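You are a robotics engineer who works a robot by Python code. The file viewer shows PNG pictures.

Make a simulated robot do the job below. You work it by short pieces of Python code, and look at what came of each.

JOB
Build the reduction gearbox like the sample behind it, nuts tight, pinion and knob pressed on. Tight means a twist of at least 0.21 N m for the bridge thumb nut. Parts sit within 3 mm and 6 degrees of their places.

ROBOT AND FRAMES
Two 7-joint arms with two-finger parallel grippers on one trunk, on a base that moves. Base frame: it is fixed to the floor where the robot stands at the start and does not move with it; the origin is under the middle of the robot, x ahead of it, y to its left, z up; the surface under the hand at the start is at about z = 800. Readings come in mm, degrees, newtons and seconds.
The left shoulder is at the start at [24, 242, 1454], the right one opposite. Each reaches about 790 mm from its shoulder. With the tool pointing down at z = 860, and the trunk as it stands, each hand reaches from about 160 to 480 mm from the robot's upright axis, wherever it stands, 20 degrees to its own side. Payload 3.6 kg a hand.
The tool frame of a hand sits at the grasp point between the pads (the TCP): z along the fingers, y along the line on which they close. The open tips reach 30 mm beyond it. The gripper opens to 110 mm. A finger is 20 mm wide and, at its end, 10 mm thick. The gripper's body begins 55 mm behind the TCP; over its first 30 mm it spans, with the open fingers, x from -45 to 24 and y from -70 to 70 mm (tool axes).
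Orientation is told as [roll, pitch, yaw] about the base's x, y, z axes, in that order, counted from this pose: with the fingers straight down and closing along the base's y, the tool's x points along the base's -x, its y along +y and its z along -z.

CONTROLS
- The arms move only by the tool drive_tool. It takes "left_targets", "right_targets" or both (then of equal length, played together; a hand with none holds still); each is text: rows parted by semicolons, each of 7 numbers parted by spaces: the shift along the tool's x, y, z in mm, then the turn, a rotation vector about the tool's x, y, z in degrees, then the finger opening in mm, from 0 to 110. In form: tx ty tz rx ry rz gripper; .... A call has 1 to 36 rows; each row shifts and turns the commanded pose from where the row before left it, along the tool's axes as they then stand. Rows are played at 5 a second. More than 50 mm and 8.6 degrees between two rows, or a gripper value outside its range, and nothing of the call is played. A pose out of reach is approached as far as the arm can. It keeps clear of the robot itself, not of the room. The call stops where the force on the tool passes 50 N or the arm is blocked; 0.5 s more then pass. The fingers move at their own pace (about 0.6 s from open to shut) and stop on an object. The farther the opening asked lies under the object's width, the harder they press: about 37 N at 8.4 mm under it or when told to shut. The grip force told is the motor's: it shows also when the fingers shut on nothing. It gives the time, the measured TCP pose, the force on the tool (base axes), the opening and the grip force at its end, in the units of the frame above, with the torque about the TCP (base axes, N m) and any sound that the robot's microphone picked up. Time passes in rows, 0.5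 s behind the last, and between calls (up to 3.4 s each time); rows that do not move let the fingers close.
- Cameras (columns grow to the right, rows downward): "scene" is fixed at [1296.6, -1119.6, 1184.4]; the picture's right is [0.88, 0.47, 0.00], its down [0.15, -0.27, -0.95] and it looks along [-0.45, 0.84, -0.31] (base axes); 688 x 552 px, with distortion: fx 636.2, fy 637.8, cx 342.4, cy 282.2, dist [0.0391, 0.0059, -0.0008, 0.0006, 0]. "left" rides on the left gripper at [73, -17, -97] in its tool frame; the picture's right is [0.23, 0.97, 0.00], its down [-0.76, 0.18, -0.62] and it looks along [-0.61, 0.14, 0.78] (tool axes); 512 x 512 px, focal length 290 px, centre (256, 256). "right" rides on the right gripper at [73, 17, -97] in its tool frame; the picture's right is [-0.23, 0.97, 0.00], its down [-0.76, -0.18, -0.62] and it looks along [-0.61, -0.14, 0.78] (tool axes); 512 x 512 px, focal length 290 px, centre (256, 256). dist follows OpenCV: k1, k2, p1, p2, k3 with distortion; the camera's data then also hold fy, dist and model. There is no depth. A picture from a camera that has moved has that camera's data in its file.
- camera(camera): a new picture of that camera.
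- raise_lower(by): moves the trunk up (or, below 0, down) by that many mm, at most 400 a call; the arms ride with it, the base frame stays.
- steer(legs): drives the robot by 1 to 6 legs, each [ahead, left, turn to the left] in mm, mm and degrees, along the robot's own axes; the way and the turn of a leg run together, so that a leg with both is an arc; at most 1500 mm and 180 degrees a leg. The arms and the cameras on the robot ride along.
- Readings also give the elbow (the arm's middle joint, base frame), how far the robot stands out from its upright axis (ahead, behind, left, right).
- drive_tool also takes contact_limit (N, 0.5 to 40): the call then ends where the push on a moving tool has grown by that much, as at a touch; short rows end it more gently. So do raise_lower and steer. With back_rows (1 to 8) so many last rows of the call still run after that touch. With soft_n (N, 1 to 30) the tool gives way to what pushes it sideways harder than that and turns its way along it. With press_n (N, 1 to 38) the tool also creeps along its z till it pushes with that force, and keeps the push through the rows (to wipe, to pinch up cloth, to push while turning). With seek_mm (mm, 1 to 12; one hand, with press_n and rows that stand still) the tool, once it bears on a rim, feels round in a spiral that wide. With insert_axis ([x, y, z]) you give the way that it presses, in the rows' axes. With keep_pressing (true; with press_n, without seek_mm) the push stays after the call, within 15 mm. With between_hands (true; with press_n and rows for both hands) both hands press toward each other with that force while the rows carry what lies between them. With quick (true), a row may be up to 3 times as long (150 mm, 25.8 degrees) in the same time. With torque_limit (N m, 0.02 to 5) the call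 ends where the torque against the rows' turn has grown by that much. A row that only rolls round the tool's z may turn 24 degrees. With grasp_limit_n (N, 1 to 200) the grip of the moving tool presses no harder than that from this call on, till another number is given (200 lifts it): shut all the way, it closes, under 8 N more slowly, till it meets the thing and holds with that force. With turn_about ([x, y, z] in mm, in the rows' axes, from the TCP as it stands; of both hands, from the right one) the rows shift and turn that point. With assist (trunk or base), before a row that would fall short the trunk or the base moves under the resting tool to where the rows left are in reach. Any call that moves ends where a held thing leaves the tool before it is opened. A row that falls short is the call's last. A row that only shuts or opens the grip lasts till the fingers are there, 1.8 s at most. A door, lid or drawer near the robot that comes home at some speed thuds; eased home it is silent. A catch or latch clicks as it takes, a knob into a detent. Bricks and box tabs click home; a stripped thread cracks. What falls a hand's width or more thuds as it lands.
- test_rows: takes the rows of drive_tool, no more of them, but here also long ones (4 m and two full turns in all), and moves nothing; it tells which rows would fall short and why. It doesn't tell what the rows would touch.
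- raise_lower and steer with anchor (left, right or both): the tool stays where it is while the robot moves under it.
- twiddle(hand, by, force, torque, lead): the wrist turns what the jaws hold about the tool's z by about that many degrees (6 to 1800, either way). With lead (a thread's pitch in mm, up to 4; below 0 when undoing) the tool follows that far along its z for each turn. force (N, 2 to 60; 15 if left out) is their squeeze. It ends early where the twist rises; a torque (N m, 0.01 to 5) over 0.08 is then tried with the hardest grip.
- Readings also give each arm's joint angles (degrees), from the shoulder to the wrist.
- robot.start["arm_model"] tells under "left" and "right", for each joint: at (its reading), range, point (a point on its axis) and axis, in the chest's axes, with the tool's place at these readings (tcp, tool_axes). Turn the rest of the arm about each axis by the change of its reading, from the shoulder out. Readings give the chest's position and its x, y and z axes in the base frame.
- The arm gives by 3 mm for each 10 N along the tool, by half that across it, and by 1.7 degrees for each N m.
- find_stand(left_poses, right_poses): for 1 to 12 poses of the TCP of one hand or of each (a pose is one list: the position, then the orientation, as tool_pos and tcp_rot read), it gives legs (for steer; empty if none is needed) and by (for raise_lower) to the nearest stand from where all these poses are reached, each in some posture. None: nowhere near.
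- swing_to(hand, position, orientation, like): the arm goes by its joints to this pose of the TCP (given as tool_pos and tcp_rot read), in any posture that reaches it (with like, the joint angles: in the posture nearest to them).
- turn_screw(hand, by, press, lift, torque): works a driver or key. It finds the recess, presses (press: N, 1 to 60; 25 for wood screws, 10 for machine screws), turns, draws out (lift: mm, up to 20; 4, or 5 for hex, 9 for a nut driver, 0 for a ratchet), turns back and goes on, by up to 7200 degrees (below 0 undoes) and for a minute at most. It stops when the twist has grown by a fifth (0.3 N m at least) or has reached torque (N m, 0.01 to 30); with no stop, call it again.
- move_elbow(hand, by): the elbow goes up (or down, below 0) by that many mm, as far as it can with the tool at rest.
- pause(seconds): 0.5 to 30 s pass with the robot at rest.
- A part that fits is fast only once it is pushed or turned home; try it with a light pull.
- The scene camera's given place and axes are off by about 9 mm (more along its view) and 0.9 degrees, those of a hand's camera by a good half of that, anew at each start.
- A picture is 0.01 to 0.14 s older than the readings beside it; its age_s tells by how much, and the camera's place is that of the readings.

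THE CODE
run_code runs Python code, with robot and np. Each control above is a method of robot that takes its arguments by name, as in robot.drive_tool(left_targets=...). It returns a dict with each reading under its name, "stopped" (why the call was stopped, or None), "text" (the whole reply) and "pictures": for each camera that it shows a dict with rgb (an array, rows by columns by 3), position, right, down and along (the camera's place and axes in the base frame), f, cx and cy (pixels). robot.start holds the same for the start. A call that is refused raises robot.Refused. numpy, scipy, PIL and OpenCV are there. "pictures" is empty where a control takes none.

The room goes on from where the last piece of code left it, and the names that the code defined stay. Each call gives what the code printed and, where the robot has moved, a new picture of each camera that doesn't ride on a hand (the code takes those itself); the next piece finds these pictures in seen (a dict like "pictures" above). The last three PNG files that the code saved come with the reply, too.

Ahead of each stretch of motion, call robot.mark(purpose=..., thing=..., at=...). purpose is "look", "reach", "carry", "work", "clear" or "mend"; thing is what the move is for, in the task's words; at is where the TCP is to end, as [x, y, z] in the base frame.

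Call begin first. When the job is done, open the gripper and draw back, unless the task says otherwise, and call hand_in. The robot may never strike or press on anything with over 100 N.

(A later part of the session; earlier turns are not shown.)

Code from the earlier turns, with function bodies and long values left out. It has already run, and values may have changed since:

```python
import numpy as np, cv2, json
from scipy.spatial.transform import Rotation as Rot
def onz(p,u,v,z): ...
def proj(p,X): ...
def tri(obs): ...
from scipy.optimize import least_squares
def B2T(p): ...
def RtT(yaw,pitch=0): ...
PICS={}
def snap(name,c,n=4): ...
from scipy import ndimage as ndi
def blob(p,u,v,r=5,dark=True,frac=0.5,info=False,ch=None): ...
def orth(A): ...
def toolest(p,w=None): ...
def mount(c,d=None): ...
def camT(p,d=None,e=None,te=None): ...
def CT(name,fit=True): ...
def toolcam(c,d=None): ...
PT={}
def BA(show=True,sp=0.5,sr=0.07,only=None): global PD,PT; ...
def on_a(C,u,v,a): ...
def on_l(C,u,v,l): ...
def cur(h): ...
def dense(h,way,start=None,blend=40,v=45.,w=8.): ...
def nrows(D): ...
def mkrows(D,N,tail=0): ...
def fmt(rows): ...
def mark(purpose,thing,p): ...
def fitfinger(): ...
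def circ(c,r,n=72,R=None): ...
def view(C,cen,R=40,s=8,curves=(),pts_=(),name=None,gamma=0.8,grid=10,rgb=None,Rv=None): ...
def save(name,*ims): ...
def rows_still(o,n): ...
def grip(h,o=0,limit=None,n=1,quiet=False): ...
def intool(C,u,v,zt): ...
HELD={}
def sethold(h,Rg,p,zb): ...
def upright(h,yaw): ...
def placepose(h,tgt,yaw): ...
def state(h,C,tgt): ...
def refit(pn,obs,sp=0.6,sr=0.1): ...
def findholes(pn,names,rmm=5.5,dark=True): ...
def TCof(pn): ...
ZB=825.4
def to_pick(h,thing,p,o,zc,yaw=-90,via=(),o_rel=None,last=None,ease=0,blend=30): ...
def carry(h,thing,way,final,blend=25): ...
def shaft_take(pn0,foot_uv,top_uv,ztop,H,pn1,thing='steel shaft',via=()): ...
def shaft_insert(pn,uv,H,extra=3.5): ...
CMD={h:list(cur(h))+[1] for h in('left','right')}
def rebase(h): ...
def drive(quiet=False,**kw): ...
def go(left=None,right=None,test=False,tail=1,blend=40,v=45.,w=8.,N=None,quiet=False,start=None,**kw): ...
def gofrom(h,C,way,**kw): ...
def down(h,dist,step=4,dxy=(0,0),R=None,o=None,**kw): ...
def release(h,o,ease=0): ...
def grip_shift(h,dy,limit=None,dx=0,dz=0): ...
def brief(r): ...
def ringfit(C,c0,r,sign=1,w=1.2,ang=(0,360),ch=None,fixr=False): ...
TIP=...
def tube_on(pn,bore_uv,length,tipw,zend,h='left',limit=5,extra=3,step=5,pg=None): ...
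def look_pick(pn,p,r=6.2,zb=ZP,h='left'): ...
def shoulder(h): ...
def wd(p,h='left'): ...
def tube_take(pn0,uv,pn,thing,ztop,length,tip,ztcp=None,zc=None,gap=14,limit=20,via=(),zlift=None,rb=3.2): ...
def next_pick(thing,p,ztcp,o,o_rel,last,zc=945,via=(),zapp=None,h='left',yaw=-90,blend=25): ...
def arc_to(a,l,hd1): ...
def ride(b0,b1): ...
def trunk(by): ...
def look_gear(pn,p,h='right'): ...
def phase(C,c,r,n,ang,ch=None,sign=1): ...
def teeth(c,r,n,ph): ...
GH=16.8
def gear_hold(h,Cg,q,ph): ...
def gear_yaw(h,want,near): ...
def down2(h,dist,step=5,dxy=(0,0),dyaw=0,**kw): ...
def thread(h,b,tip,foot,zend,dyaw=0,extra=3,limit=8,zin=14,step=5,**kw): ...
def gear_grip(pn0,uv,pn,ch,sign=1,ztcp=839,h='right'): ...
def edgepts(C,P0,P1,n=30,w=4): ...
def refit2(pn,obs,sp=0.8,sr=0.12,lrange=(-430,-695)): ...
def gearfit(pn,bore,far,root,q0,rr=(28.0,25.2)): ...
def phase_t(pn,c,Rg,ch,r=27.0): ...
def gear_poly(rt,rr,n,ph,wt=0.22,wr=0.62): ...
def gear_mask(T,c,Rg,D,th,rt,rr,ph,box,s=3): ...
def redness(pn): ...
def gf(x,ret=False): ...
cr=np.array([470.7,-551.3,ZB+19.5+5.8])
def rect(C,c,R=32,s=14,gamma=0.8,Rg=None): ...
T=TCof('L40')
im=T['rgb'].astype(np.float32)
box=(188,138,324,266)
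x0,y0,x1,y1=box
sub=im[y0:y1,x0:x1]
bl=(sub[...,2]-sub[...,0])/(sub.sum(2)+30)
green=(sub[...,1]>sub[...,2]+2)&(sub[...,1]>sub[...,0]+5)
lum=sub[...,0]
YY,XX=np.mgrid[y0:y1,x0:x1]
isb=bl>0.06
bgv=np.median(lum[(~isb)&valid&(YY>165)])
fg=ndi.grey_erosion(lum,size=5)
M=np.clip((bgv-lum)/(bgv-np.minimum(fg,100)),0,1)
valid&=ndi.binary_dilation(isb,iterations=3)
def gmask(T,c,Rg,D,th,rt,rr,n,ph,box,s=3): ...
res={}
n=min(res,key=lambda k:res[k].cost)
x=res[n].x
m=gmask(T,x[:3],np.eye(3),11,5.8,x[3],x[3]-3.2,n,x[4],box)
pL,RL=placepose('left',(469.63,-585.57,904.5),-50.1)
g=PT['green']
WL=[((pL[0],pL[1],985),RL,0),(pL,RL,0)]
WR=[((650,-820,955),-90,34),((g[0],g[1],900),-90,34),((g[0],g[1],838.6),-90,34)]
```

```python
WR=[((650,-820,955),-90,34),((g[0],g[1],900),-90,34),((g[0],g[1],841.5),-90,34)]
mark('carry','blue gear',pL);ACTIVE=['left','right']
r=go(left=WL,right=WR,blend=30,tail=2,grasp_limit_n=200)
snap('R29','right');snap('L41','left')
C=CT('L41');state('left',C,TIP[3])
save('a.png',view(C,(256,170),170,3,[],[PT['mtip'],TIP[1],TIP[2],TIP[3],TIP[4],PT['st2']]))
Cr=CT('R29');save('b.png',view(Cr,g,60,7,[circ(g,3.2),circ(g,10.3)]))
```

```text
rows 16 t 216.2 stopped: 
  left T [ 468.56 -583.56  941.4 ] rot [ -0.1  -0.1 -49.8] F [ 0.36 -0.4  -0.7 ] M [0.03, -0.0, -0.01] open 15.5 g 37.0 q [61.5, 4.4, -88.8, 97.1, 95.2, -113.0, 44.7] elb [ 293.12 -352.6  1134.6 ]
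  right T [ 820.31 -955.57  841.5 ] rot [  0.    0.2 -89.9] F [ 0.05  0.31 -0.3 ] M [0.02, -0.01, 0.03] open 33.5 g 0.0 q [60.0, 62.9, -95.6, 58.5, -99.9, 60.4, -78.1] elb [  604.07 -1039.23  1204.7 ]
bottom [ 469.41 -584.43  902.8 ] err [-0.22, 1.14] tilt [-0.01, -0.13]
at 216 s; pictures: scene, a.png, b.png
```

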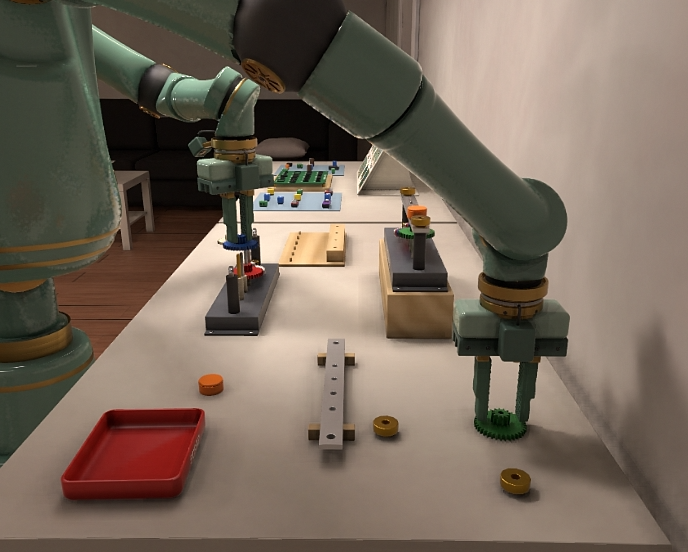

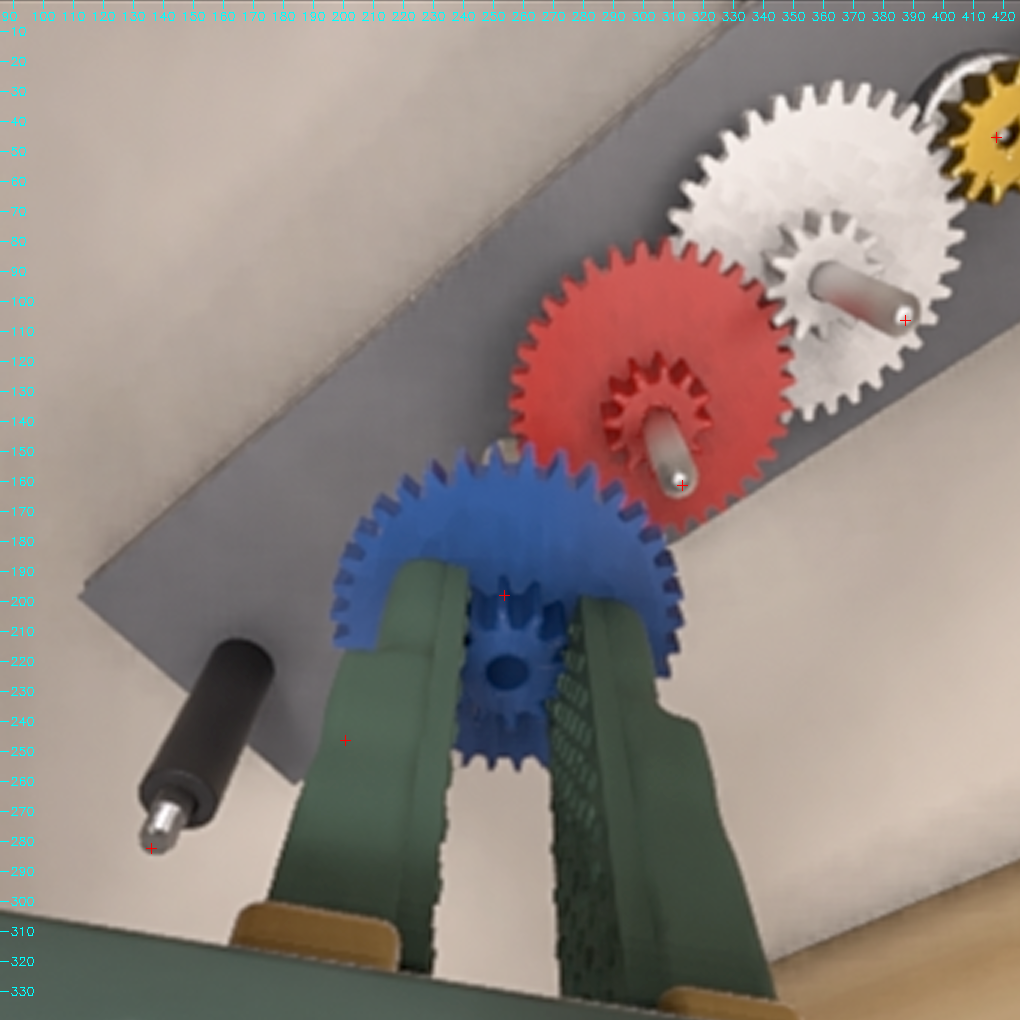

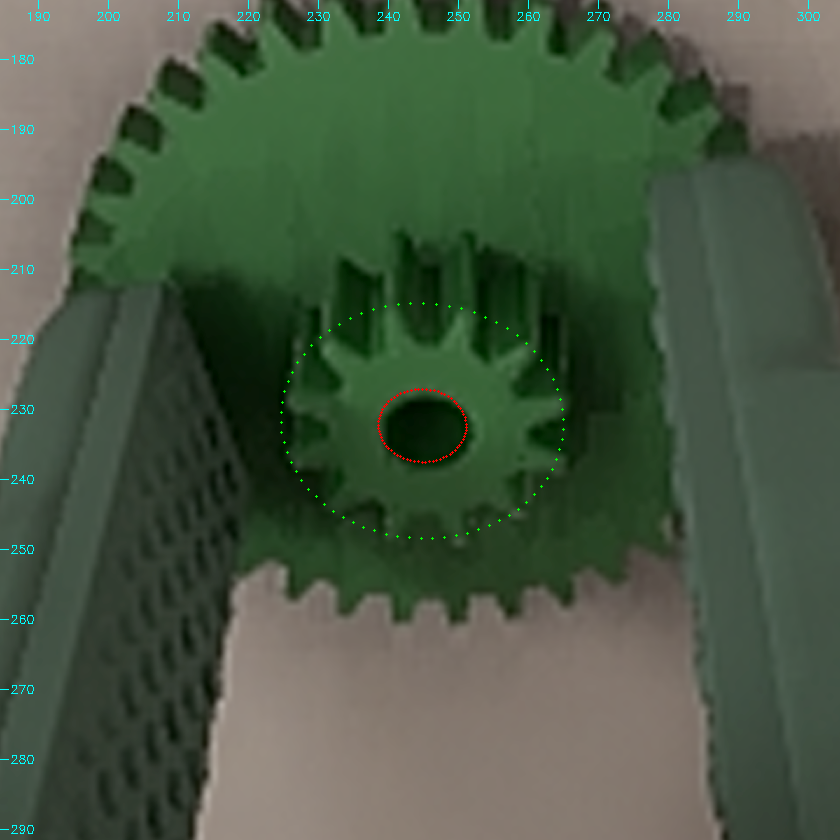

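```python
P=PICS['L41'];um=blob(P,419.3,44.5,3,dark=False);u1=blob(P,387,104.8,4.5,dark=False);u2=blob(P,312,160,4,dark=False);print(um,u1,u2)
C=refit2('L41',[('t1',u1),('t2',u2),('mtip',um),('bc3',(111.8,198.2))]);b=state('left',C,TIP[3])
T=TCof('L41');print(ringfit(T,(-1.7,0,22.13),3.1),ringfit(TCof('L40'),(-1.7,0,22.13),3.1))
ch=np.array([470.7,-551.3,ZB+19.5+16.8])
print(phase(C,ch,9.3,12,(0,360),[1,0,0]),phase(C,cr,27,36,(120,260),[1,-0.5,-0.5]))
cw=np.array([-1.35,0,33.2])
save('a.png',view(T,(255,205),65,7,[teeth(cw,28,36,2.64),teeth(cw+[0,0,5.8],28,36,2.64)]),view(C,PT['st2'],25,10,[circ(PT['st2'],2.5)]))
Cr=CT('R29');Tr=TCof('R29');zt=Cr['t'][2]-816.8;q=ringfit(Tr,Cr['R'].T@(g-Cr['t']),3.1);print(q,zt)
```

```text
(419.1874337127516, 43.43329117575274) (386.70746923482585, 104.25043795103159) (311.9060264971113, 158.85151838758776)
L41 pose corr [1.7, 0.28, -0.91, -0.31, 0.25, 0.08] res px [0.6, -0.1, -0.1, 0.8, -0.4, -0.5, -2.4, -0.4] edges [12, 29]
bottom [ 470.94 -584.36  901.89] err [1.31, 1.21] tilt [-0.26, -0.44]
(array([-1.69,  0.05, 22.13]), 3.21, 0.07, 48) (array([-1.79,  0.06, 22.13]), 3.21, 0.05, 48)
(18.91, 2.7, 11) (2.31, 9.2, 35)
(array([-3.4 , -1.32, 23.71]), 3.26, 0.07, 48) 23.801725365636457
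at 216 s; pictures: a.png
```

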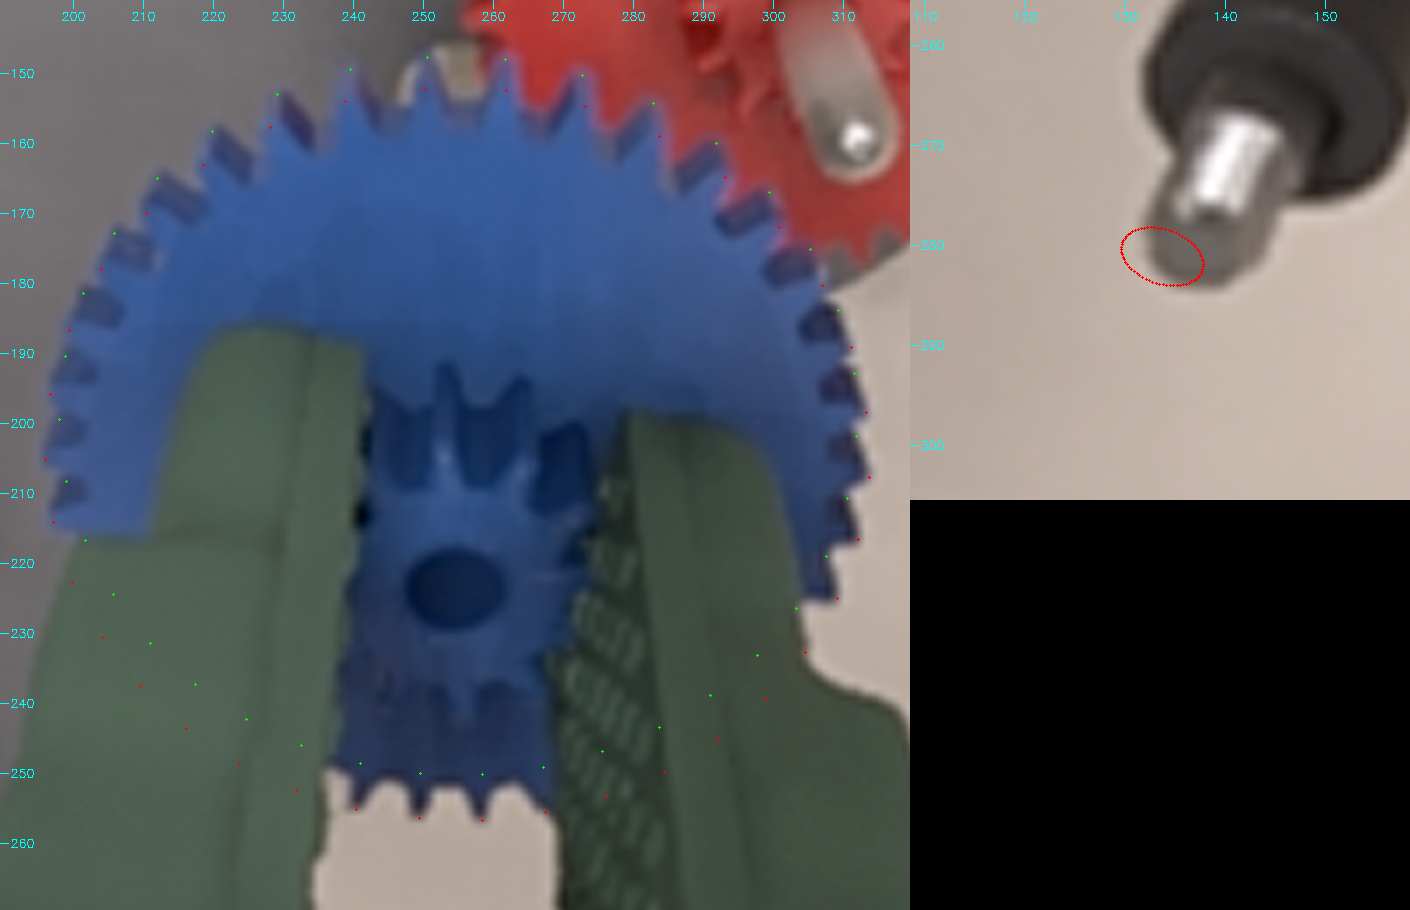

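```python
save('a.png',view(C,(112,198),14,16),view(C,(185,258),14,16),view(C,(419,44),14,16))
save('b.png',view(C,(387,104),14,16),view(C,(312,159),14,16),view(C,(138,278),14,16))
obs=[('t1',u1),('t2',u2),('mtip',um),('bc3',(111.8,198.2)),('st2',(137.6,280.2)),('bc4',(184.5,260.8))]
for sp,sr in((0.6,0.1),(1.5,0.3),(5,2)):
    C=refit('L41',obs,sp,sr);b=state('left',C,TIP[3])
print(PT['st2'],PT['bc3'],PT['bc4'])
```

```text
L41 pose corr [0.46, -0.23, 1.17, -0.15, 0.11, -0.17] res px [0.3, -0.1, 0.9, 0.3, -1.5, -0.0, -0.1, -0.0, -0.5, 0.2, 0.1, -0.8]
bottom [ 469.8  -584.76  903.97] err [0.17, 0.81] tilt [-0.12, -0.28]
L41 pose corr [0.98, 0.09, 0.78, -0.34, 0.41, -0.19] res px [0.2, -0.1, 0.5, 0.4, -0.9, -0.1, 0.3, -0.1, -1.0, 0.2, 0.2, -0.6]
bottom [ 470.11 -584.57  903.58] err [0.48, 1.0] tilt [-0.42, -0.47]
L41 pose corr [1.29, 0.22, 0.57, -0.43, 0.59, -0.19] res px [0.2, -0.2, 0.3, 0.4, -0.6, -0.0, 0.4, -0.1, -1.4, 0.2, 0.3, -0.4]
bottom [ 470.3  -584.5   903.37] err [0.67, 1.07] tilt [-0.6, -0.56]
[ 471.02 -679.3   897.92] [ 431.3  -699.21  824.53] [ 510.79 -698.21  823.9 ]
at 216 s; pictures: a.png, b.png
```

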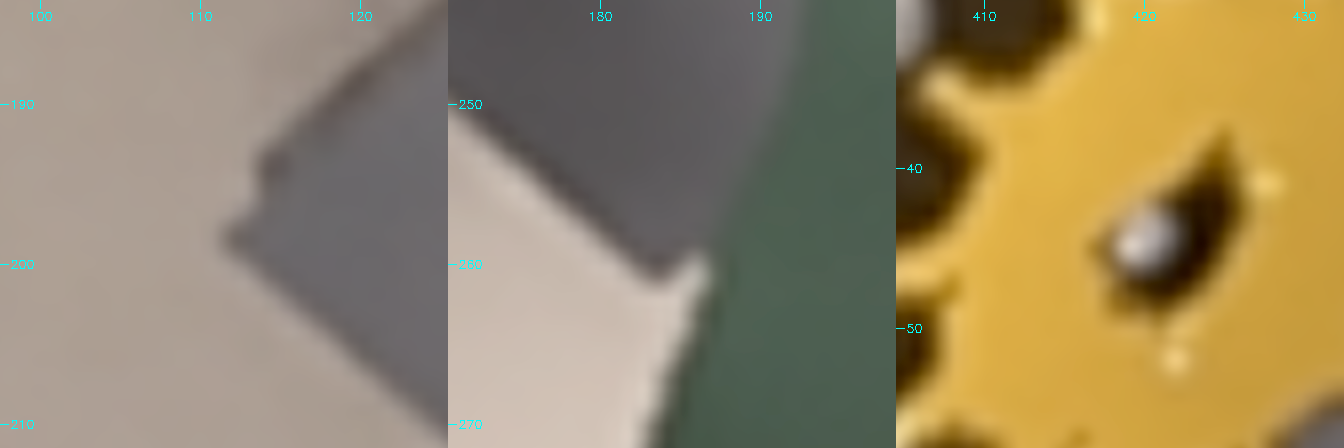

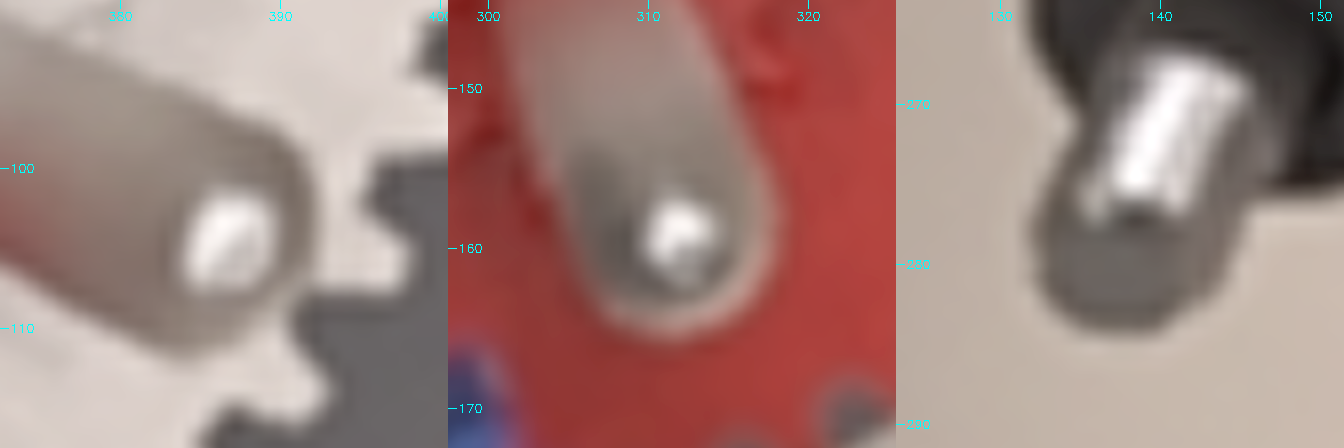

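```python
C=refit('L41',obs,0.9,0.15);b=state('left',C,TIP[3])
RL=CMD['left'][1];d=np.array([TIP[3][0]-b[0],TIP[3][1]-b[1],0])
dz=b[2]-896.5
rl=[list(RL.T@(d+[0,0,-dz/2]))+[0,0,0,0],list(RL.T@np.array([0,0,-dz/2]))+[0,0,0,0]]+[[0]*7]*2
rr=[[-3.2,-1.3,2.7,0,0,0,34],[0]*6+[34]]+[[0]*7]*2
mark('reach','green gear',(g[0],g[1],838))
r=drive(left_targets=fmt(rl),right_targets=fmt(rr))
snap('L42','left');snap('R30g','right')
P=PICS['L42'];C0=CT('L42')
def track(pn0,pn1,obs,w=7):
    """follow the picked pixels of one picture into a near one"""
    A=PICS[pn0]['rgb'].astype(np.float32).mean(2);B=PICS[pn1]['rgb'].astype(np.float32).mean(2);C0=CT(pn0,False);C1=CT(pn1,False);out=[]
    for n,uv in obs:
        X=PT[n] if isinstance(n,str) else n;u1=np.array(uv)+proj(C1,X)-proj(C0,X)
        t=cv2.resize(cv2.getRectSubPix(A,(2*w+1,2*w+1),tuple(map(float,uv))),None,fx=5,fy=5,interpolation=cv2.INTER_CUBIC)
        s=cv2.resize(cv2.getRectSubPix(B,(2*w+11,2*w+11),tuple(map(float,u1))),None,fx=5,fy=5,interpolation=cv2.INTER_CUBIC)
        m=cv2.matchTemplate(s,t,cv2.TM_CCOEFF_NORMED);j,i=np.unravel_index(m.argmax(),m.shape)
        if m.max()>0.75: out.append((n,tuple(u1+(np.array([i,j])-25)/5)))
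        else: print('lost',n,m.max())
    return out
obs2=track('L41','L42',obs,5);C=refit('L42',obs2,0.9,0.15);b=state('left',C,TIP[3])
save('a.png',view(C,(256,170),170,3,[],[o[1] for o in obs2]))
save('b.png',view(TCof('R30g'),(247,210),65,7))
```

```text
L41 pose corr [0.63, -0.11, 1.06, -0.22, 0.21, -0.18] res px [0.2, -0.1, 0.8, 0.4, -1.4, -0.0, 0.1, -0.0, -0.7, 0.2, 0.2, -0.7]
bottom [ 469.9  -584.69  903.86] err [0.27, 0.88] tilt [-0.22, -0.35]
t 217.6 stopped: 
  left T [ 468.64 -585.39  934.4 ] rot [ -0.1   0.  -49.8] F [ 0.58 -0.18 -0.2 ] M [-0.03, 0.01, 0.0] open 15.5 g 37.1 q [60.7, 4.2, -89.0, 96.3, 93.9, -112.2, 43.9] elb [ 290.3 -356.  1135.8]
  right T [ 817.08 -958.65  838.7 ] rot [  0.    0.2 -89.9] F [-0.22  0.67 -0.8 ] M [-0.0, 0.01, 0.02] open 15.0 g 37.2 q [59.6, 63.2, -95.5, 58.7, -99.6, 59.9, -78.1] elb [  600.52 -1043.83  1204.7 ]
L42 pose corr [0.77, 0.22, 0.64, -0.2, 0.17, -0.19] res px [0.3, -0.0, 0.6, 0.3, -1.9, -0.0, -0.1, -0.1, -0.7, 0.1, 0.8, -0.4]
bottom [ 469.91 -585.9   896.83] err [0.28, -0.33] tilt [-0.21, -0.29]
at 218 s; pictures: scene, a.png, b.png
```

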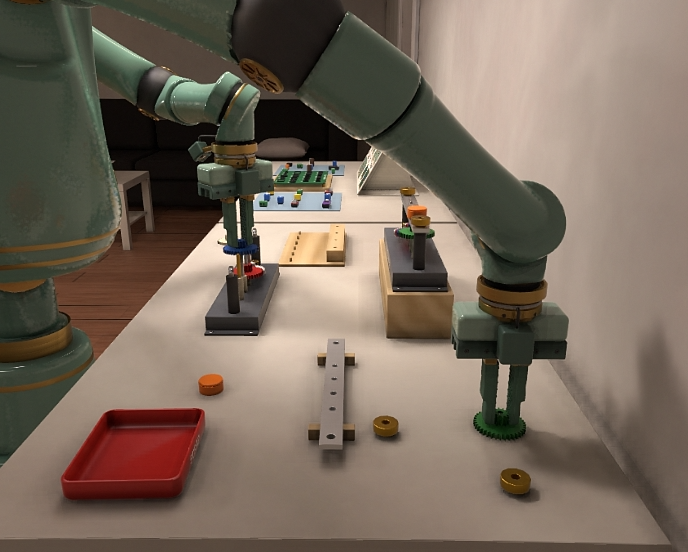

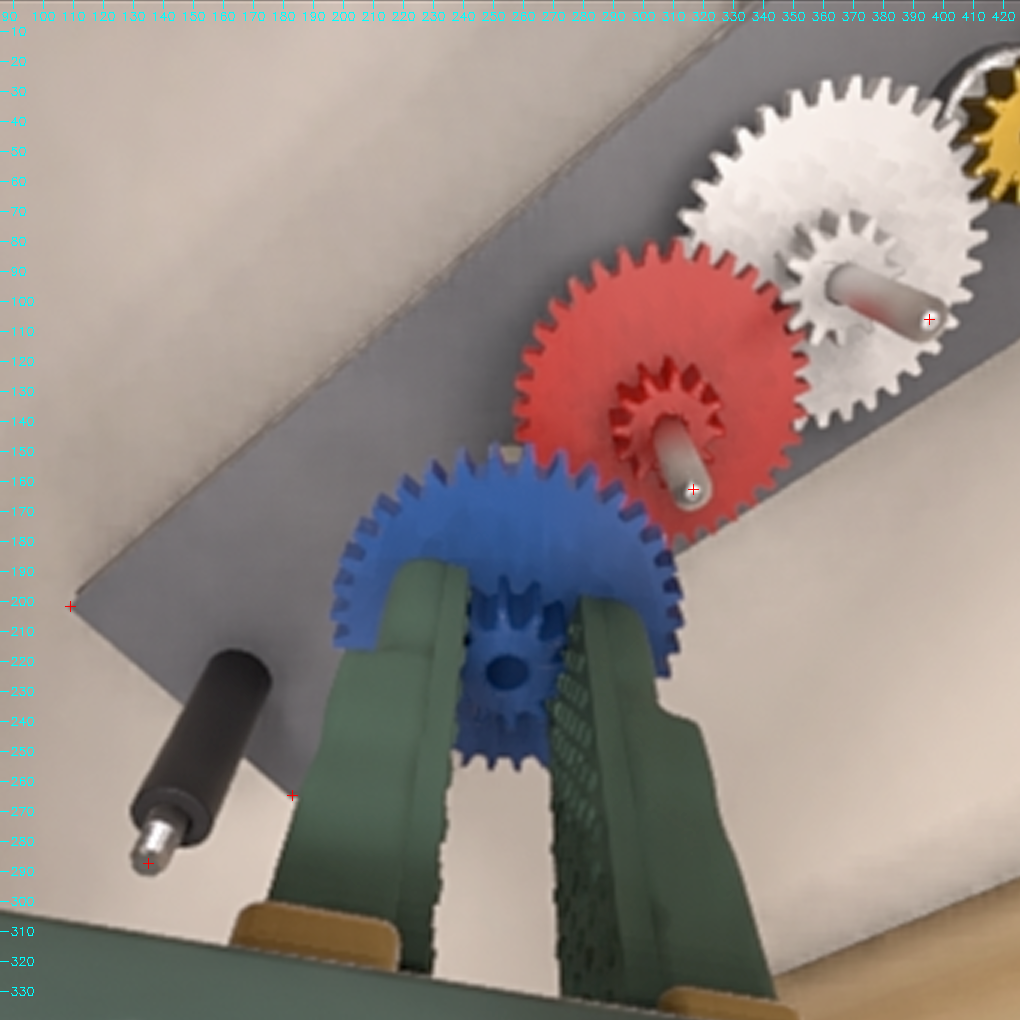

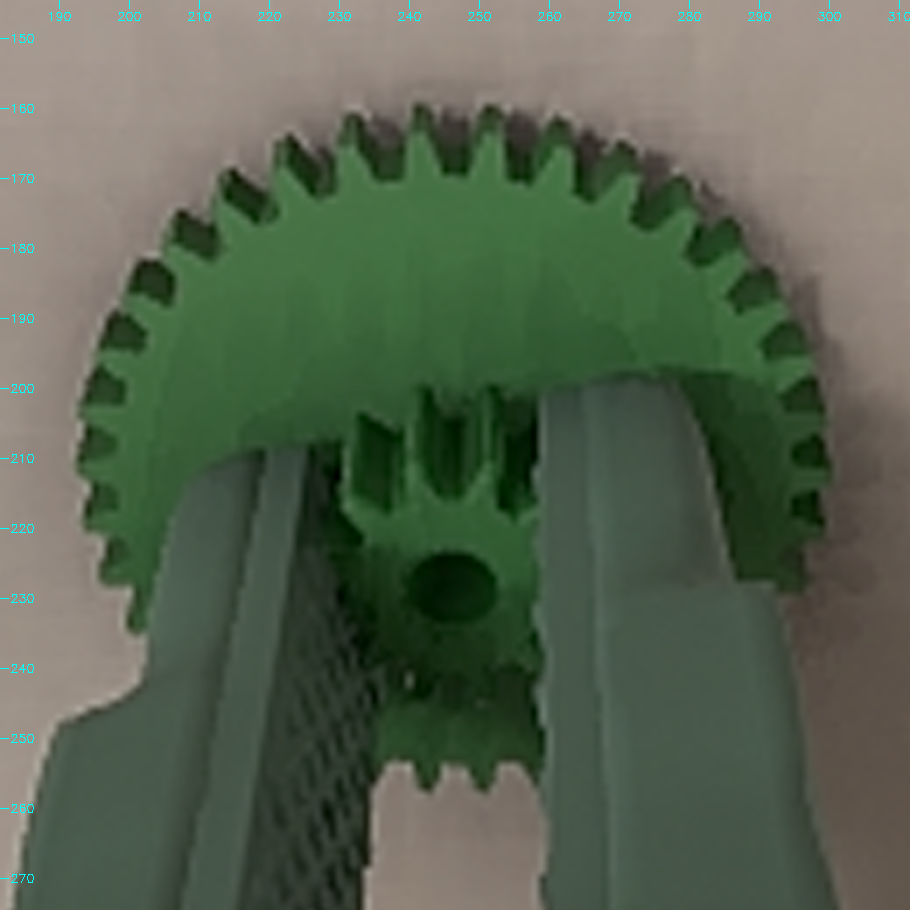

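```python
mark('carry','blue gear',(469.8,-586,ZB+28.5+39))
r=thread('left',b,np.array([b[0]-0.15,b[1]+0.15,893.6]),(470.6,-587.0),ZB+28.5,limit=4.5,step=4,extra=2,zin=12)
snap('L43','left');C=CT('L43');state('left',C,PT['h3'])
save('a.png',view(C,(280,190),110,4))
```

```text
t 221.0 stopped: stopped in row 13 (left hand): the force on the tool changed by as much as was asked; the 
  left T [ 468.91 -586.87  893.3 ] rot [ -0.1  -0.1 -49.8] F [ 0.49 -0.14  0.2 ] M [0.01, -0.0, 0.06] open 15.5 g 36.9 q [55.9, 3.5, -90.1, 90.7, 86.3, -106.8, 37.8] elb [ 279.8  -369.07 1109.8 ]
  right T [ 817.08 -958.65  838.6 ] rot [  0.    0.2 -89.9] F [-0.04  0.36 -0.2 ] M [0.0, 0.0, -0.01] open 15.0 g 36.9 q [59.6, 63.2, -95.5, 58.7, -99.6, 59.9, -78.2] elb [  600.52 -1043.83  1204.7 ]
bottom [ 470.04 -587.5   854.26] err [-0.64, -0.35] tilt [0.02, -0.12]
at 221 s; pictures: scene, a.png
```

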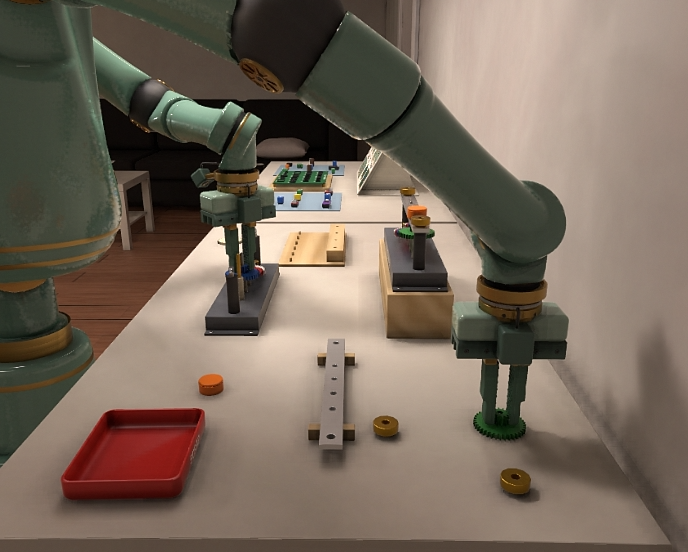

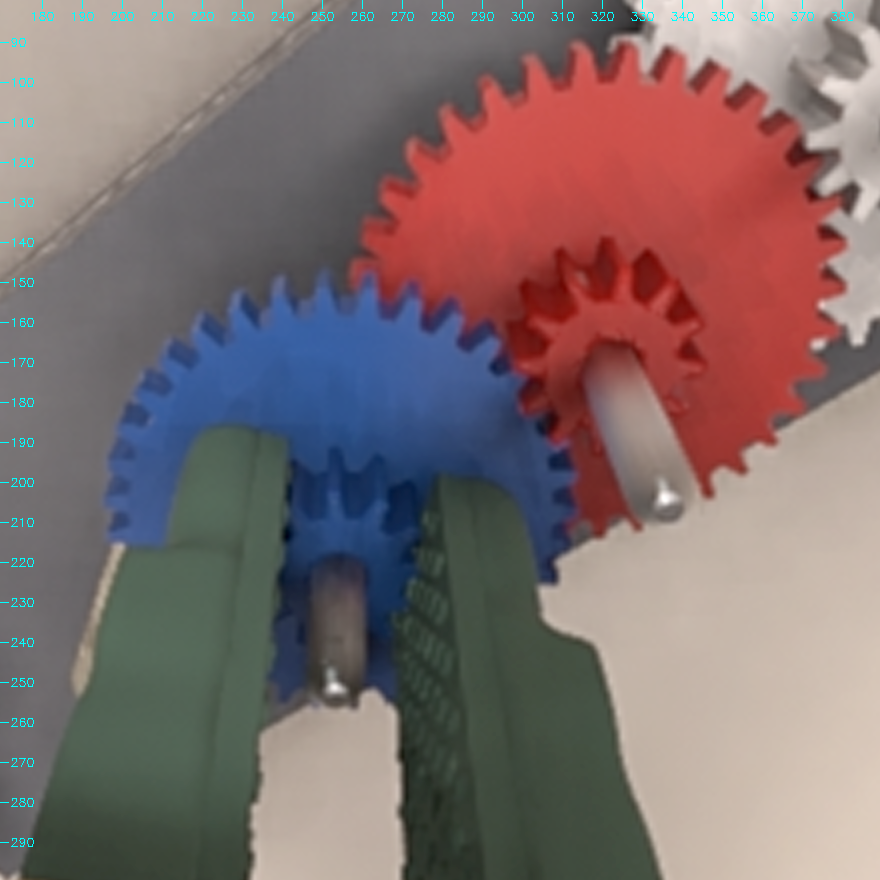

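```python
t,R=CMD['left'][:2];mark('clear','blue gear',(t[0]-4,t[1]+4,948))
release('left',34)
t,R=CMD['left'][:2]
r=go(left=[((t[0],t[1],925),R,44),((t[0]-4,t[1]+4,948),R,76)],blend=15)
snap('L44','left');C=CT('L44')
save('a.png',view(C,(256,170),170,3,[],[PT['mtip'],TIP[1],TIP[2],TIP[3],TIP[4],PT['st2']]))
```

```text
rows 4 t 222.6 stopped: 
  left T [ 465.34 -582.39  947.6 ] rot [  0.3   0.  -50.3] F [-0.05 -0.31  0.5 ] M [0.02, 0.01, 0.03] open 75.6 g 0.1 q [62.6, 4.9, -89.5, 98.7, 95.9, -113.0, 45.6] elb [ 294.56 -349.74 1140.2 ]
  right T [ 817.04 -958.52  838.6 ] rot [  0.    0.2 -89.9] F [-0.22 -0.45  0.5 ] M [0.01, 0.0, -0.01] open 15.0 g 37.7 q [59.6, 63.2, -95.5, 58.7, -99.6, 59.9, -78.1] elb [  600.52 -1043.83  1204.7 ]
at 223 s; pictures: scene, a.png
```

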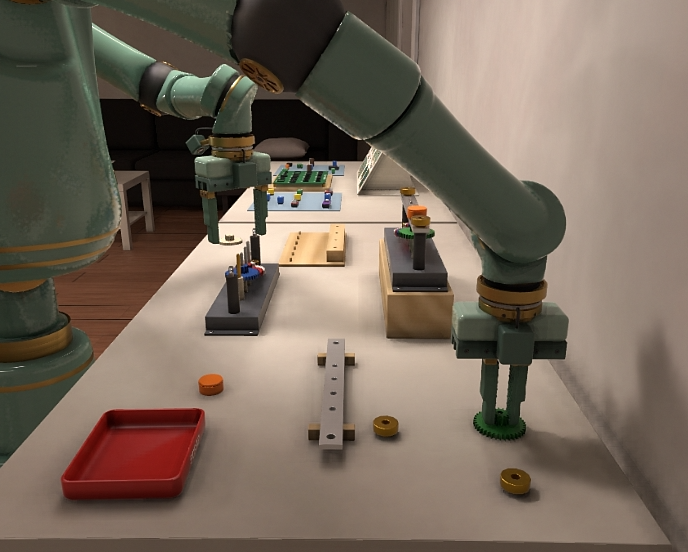

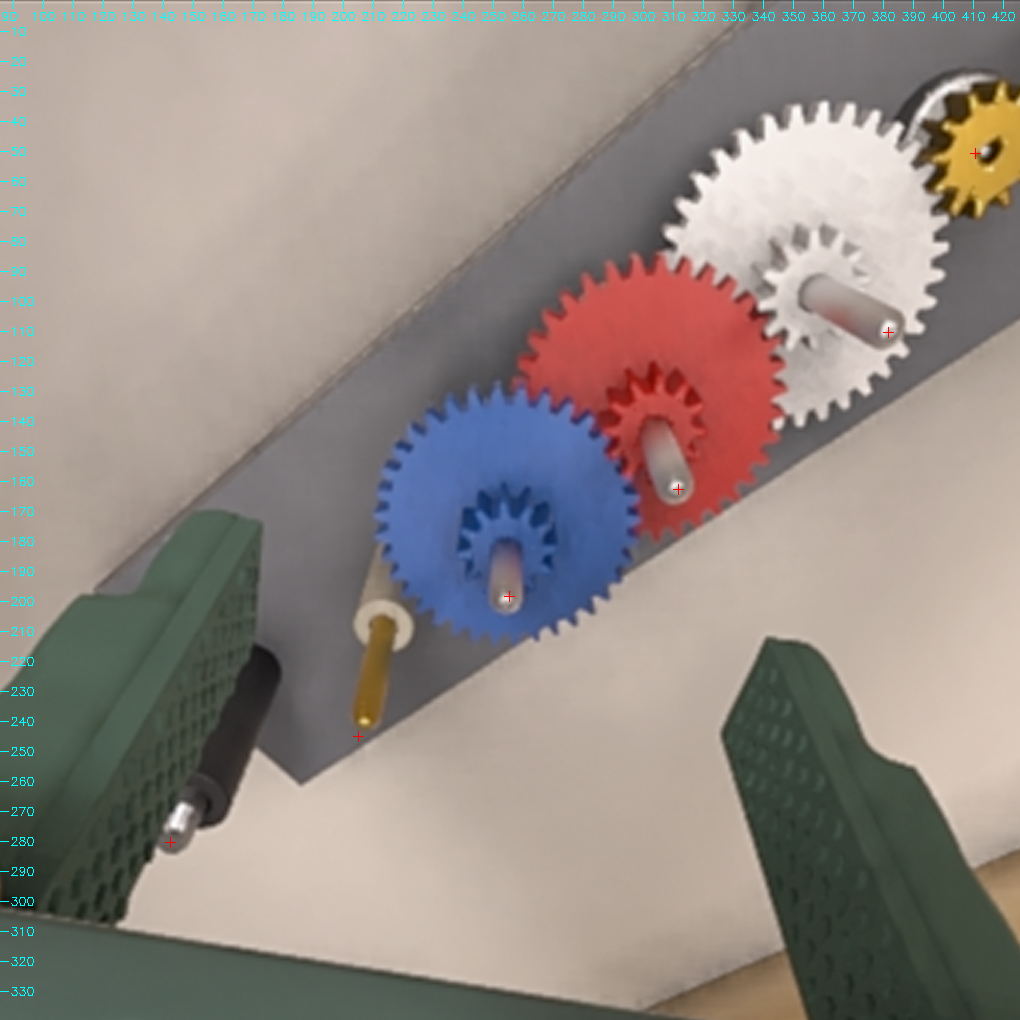

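```python
P=PICS['L44'];obs3=track('L41','L44',[o for o in obs if o[0] in('t1','t2','mtip')],5)+[('st2',(142.3,279.0)),('bc4',(186.2,260.8))]
C=refit('L44',obs3,0.9,0.15)
u3=blob(P,254,199,3,dark=False);u4L=blob(P,206.8,239.7,2.5,dark=False);print(u3,u4L)
print('t3',onz(C,*u3,893.6));X,e=tri([(C,*u4L),(CT('R28'),268.5,280.0)]);print('t4',X,e)
for z in(899,900,901,902): print(onz(C,*u4L,z),onz(CT('R28'),268.5,280.0,z))
cb=np.array([470.3,-587.0,ZB+28.5+5.8]);print(phase(C,cb,27,36,(120,260),[-1,0,1]),phase(C,cb,27,36,(-80,20),[-1,0,1]))
save('a.png',view(C,u4L,14,16,[],[u4L]),view(CT('R28'),(268.5,280),14,16,[],[(268.5,280)]),view(C,(142,279),14,16,[],[(142.3,279.0)]))
save('b.png',rect(C,cb+[0,0,11],14,30),rect(C,cb,33,13))
Cg=CT('R30g');T=TCof('R30g');zt=Cg['t'][2]-816.8;qg=ringfit(T,(-0.3,0,zt),3.1);print(qg,Cg['t'])
cwg=Cg['t']+Cg['R']@qg[0]-[0,0,11];print(phase(Cg,cwg,27,36,(30,150),[-1,1,0]))
```

```text
L44 pose corr [0.98, 0.04, -0.16, -0.24, 0.15, -0.03] res px [0.2, 0.0, 0.7, 0.0, -1.3, 0.0, -0.6, 0.4, 0.5, -1.2]
(254.09289215686272, 199.09078431372552) (206.99860688956437, 239.98964876730835)
t3 [ 470.37 -586.53  893.6 ]
t4 [ 471.4  -620.75  901.87] [0.22, 0.22]
[ 472.8  -622.68  899.  ] [ 470.88 -623.16  899.  ]
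[ 472.36 -622.08  900.  ] [ 471.04 -622.23  900.  ]
[ 471.93 -621.49  901.  ] [ 471.19 -621.29  901.  ]
[ 471.49 -620.9   902.  ] [ 471.35 -620.35  902.  ]
(6.81, 5.5, 35) (7.81, 5.9, 37)
(array([ 0.5 ,  0.02, 21.83]), 3.19, 0.13, 48) [ 816.6  -959.7   838.63]
(0.72, 3.2, 37)
at 223 s; pictures: a.png, b.png
```

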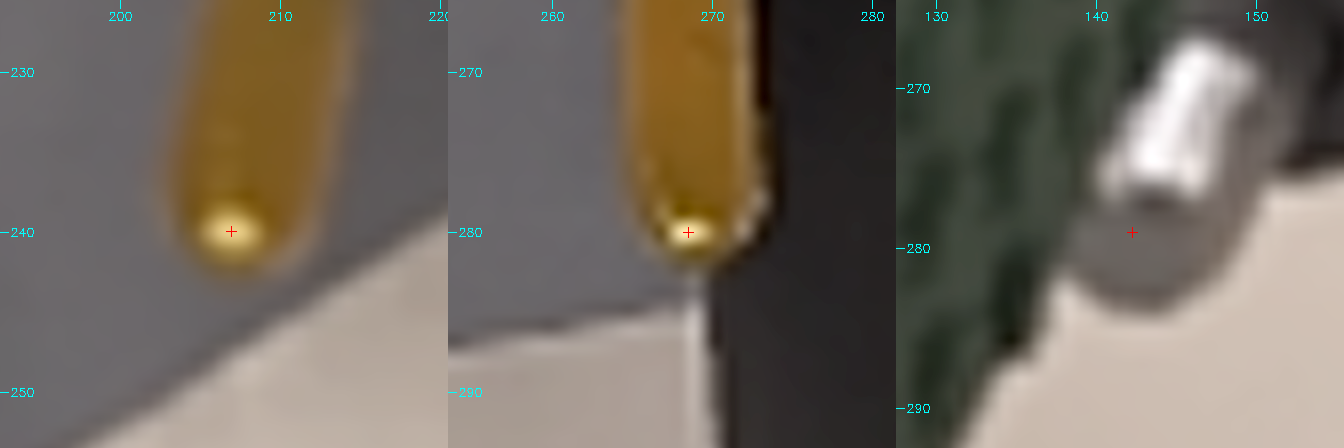

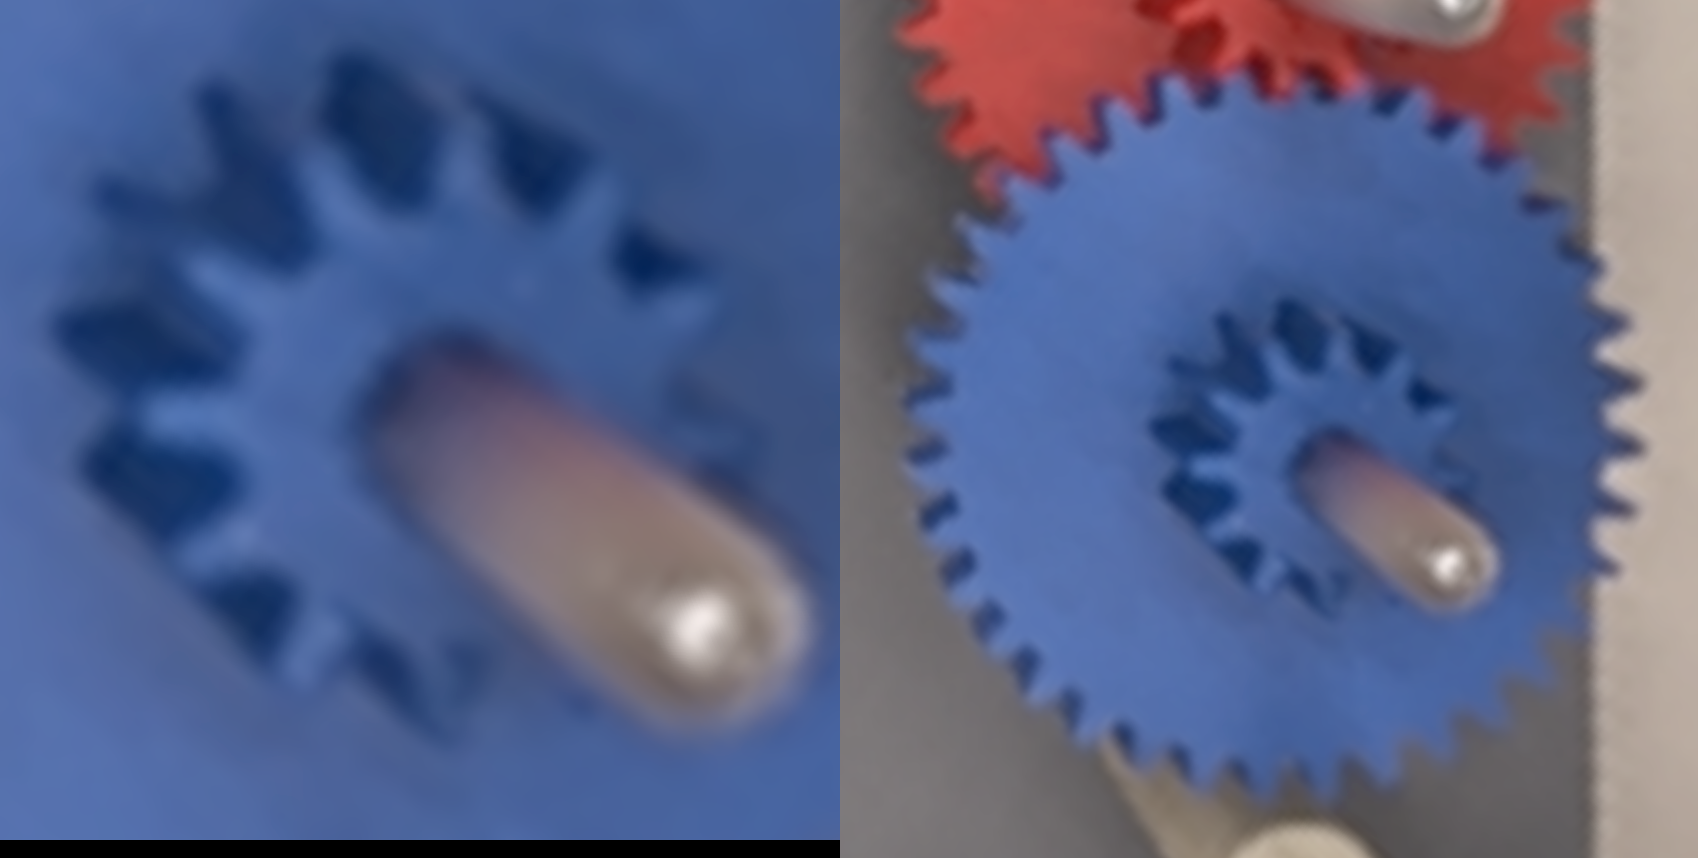

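```python
TIP[3]=np.array([470.37,-586.53,893.6]);TIP[4]=np.array([471.4,-620.8,901.8]);PT['t3']=TIP[3].copy()
sethold('right',Cg['R'],qg[0],qg[0][2]+GH)
pR,RR=placepose('right',TIP[4]+[0,0,10],-87.6)
Ry=lambda a:Rot.from_euler('y',a,degrees=True).as_matrix()
RP=RtT(-42)@Ry(-24)
t,R=CMD['right'][:2]
WR=[((t[0],t[1],900),R,0),((660,-840,975),RR,0),((pR[0],pR[1],992),RR,0),(pR,RR,0)]
WL=[((380,-490,965),RtT(-46)@Ry(-12),100),((298,-398,958),RP,110)]
r=go(left=WL,right=WR,test=True,blend=30)
D=dense('right',WR,start=CMD['right'][:2],blend=30,v=45.,w=8.);print(nrows(D))
```

```text
15 every row is in reach
15
at 223 s; pictures: scene
```

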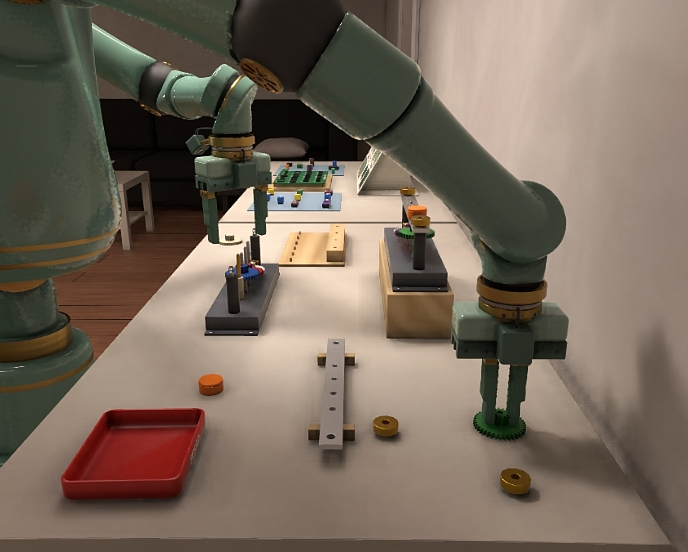

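```python
mark('carry','green gear',pR)
r=go(left=WL,right=WR,blend=30,tail=2)
snap('R31','right');snap('L45','left')
C=CT('R31');state('right',C,TIP[4])
save('a.png',view(C,(250,165),165,3,[],[PT['mtip'],TIP[1],TIP[2],TIP[3],TIP[4],PT['st2']]))
CL=CT('L45');save('b.png',view(CL,np.array([470,-560,880.]),130,4,[],[PT['st1'],PT['mtip'],TIP[1],TIP[2],TIP[3],TIP[4],PT['st2']],Rv=100))
```

```text
rows 15 t 226.1 stopped: 
  left T [ 299.55 -397.92  958.6 ] rot [  0.1 -23.9 -42. ] F [-0.94  0.36 -1.5 ] M [0.0, 0.0, 0.01] open 109.6 g 0.0 q [40.8, 67.8, -71.7, 134.9, 77.5, -68.0, 7.6] elb [  -8.6  -214.29 1192.3 ]
  right T [ 469.63 -620.59  951.8 ] rot [  0.    0.2 -87.7] F [ 0.31 -0.05  0.3 ] M [0.02, -0.0, -0.01] open 14.9 g 37.3 q [70.1, 29.7, -98.3, 121.5, -149.6, 101.4, 5.2] elb [ 631.32 -858.84 1183.4 ]
bottom [ 469.92 -620.39  912.48] err [-1.48, 0.41] tilt [-0.0, 0.02]
at 226 s; pictures: scene, a.png, b.png
```

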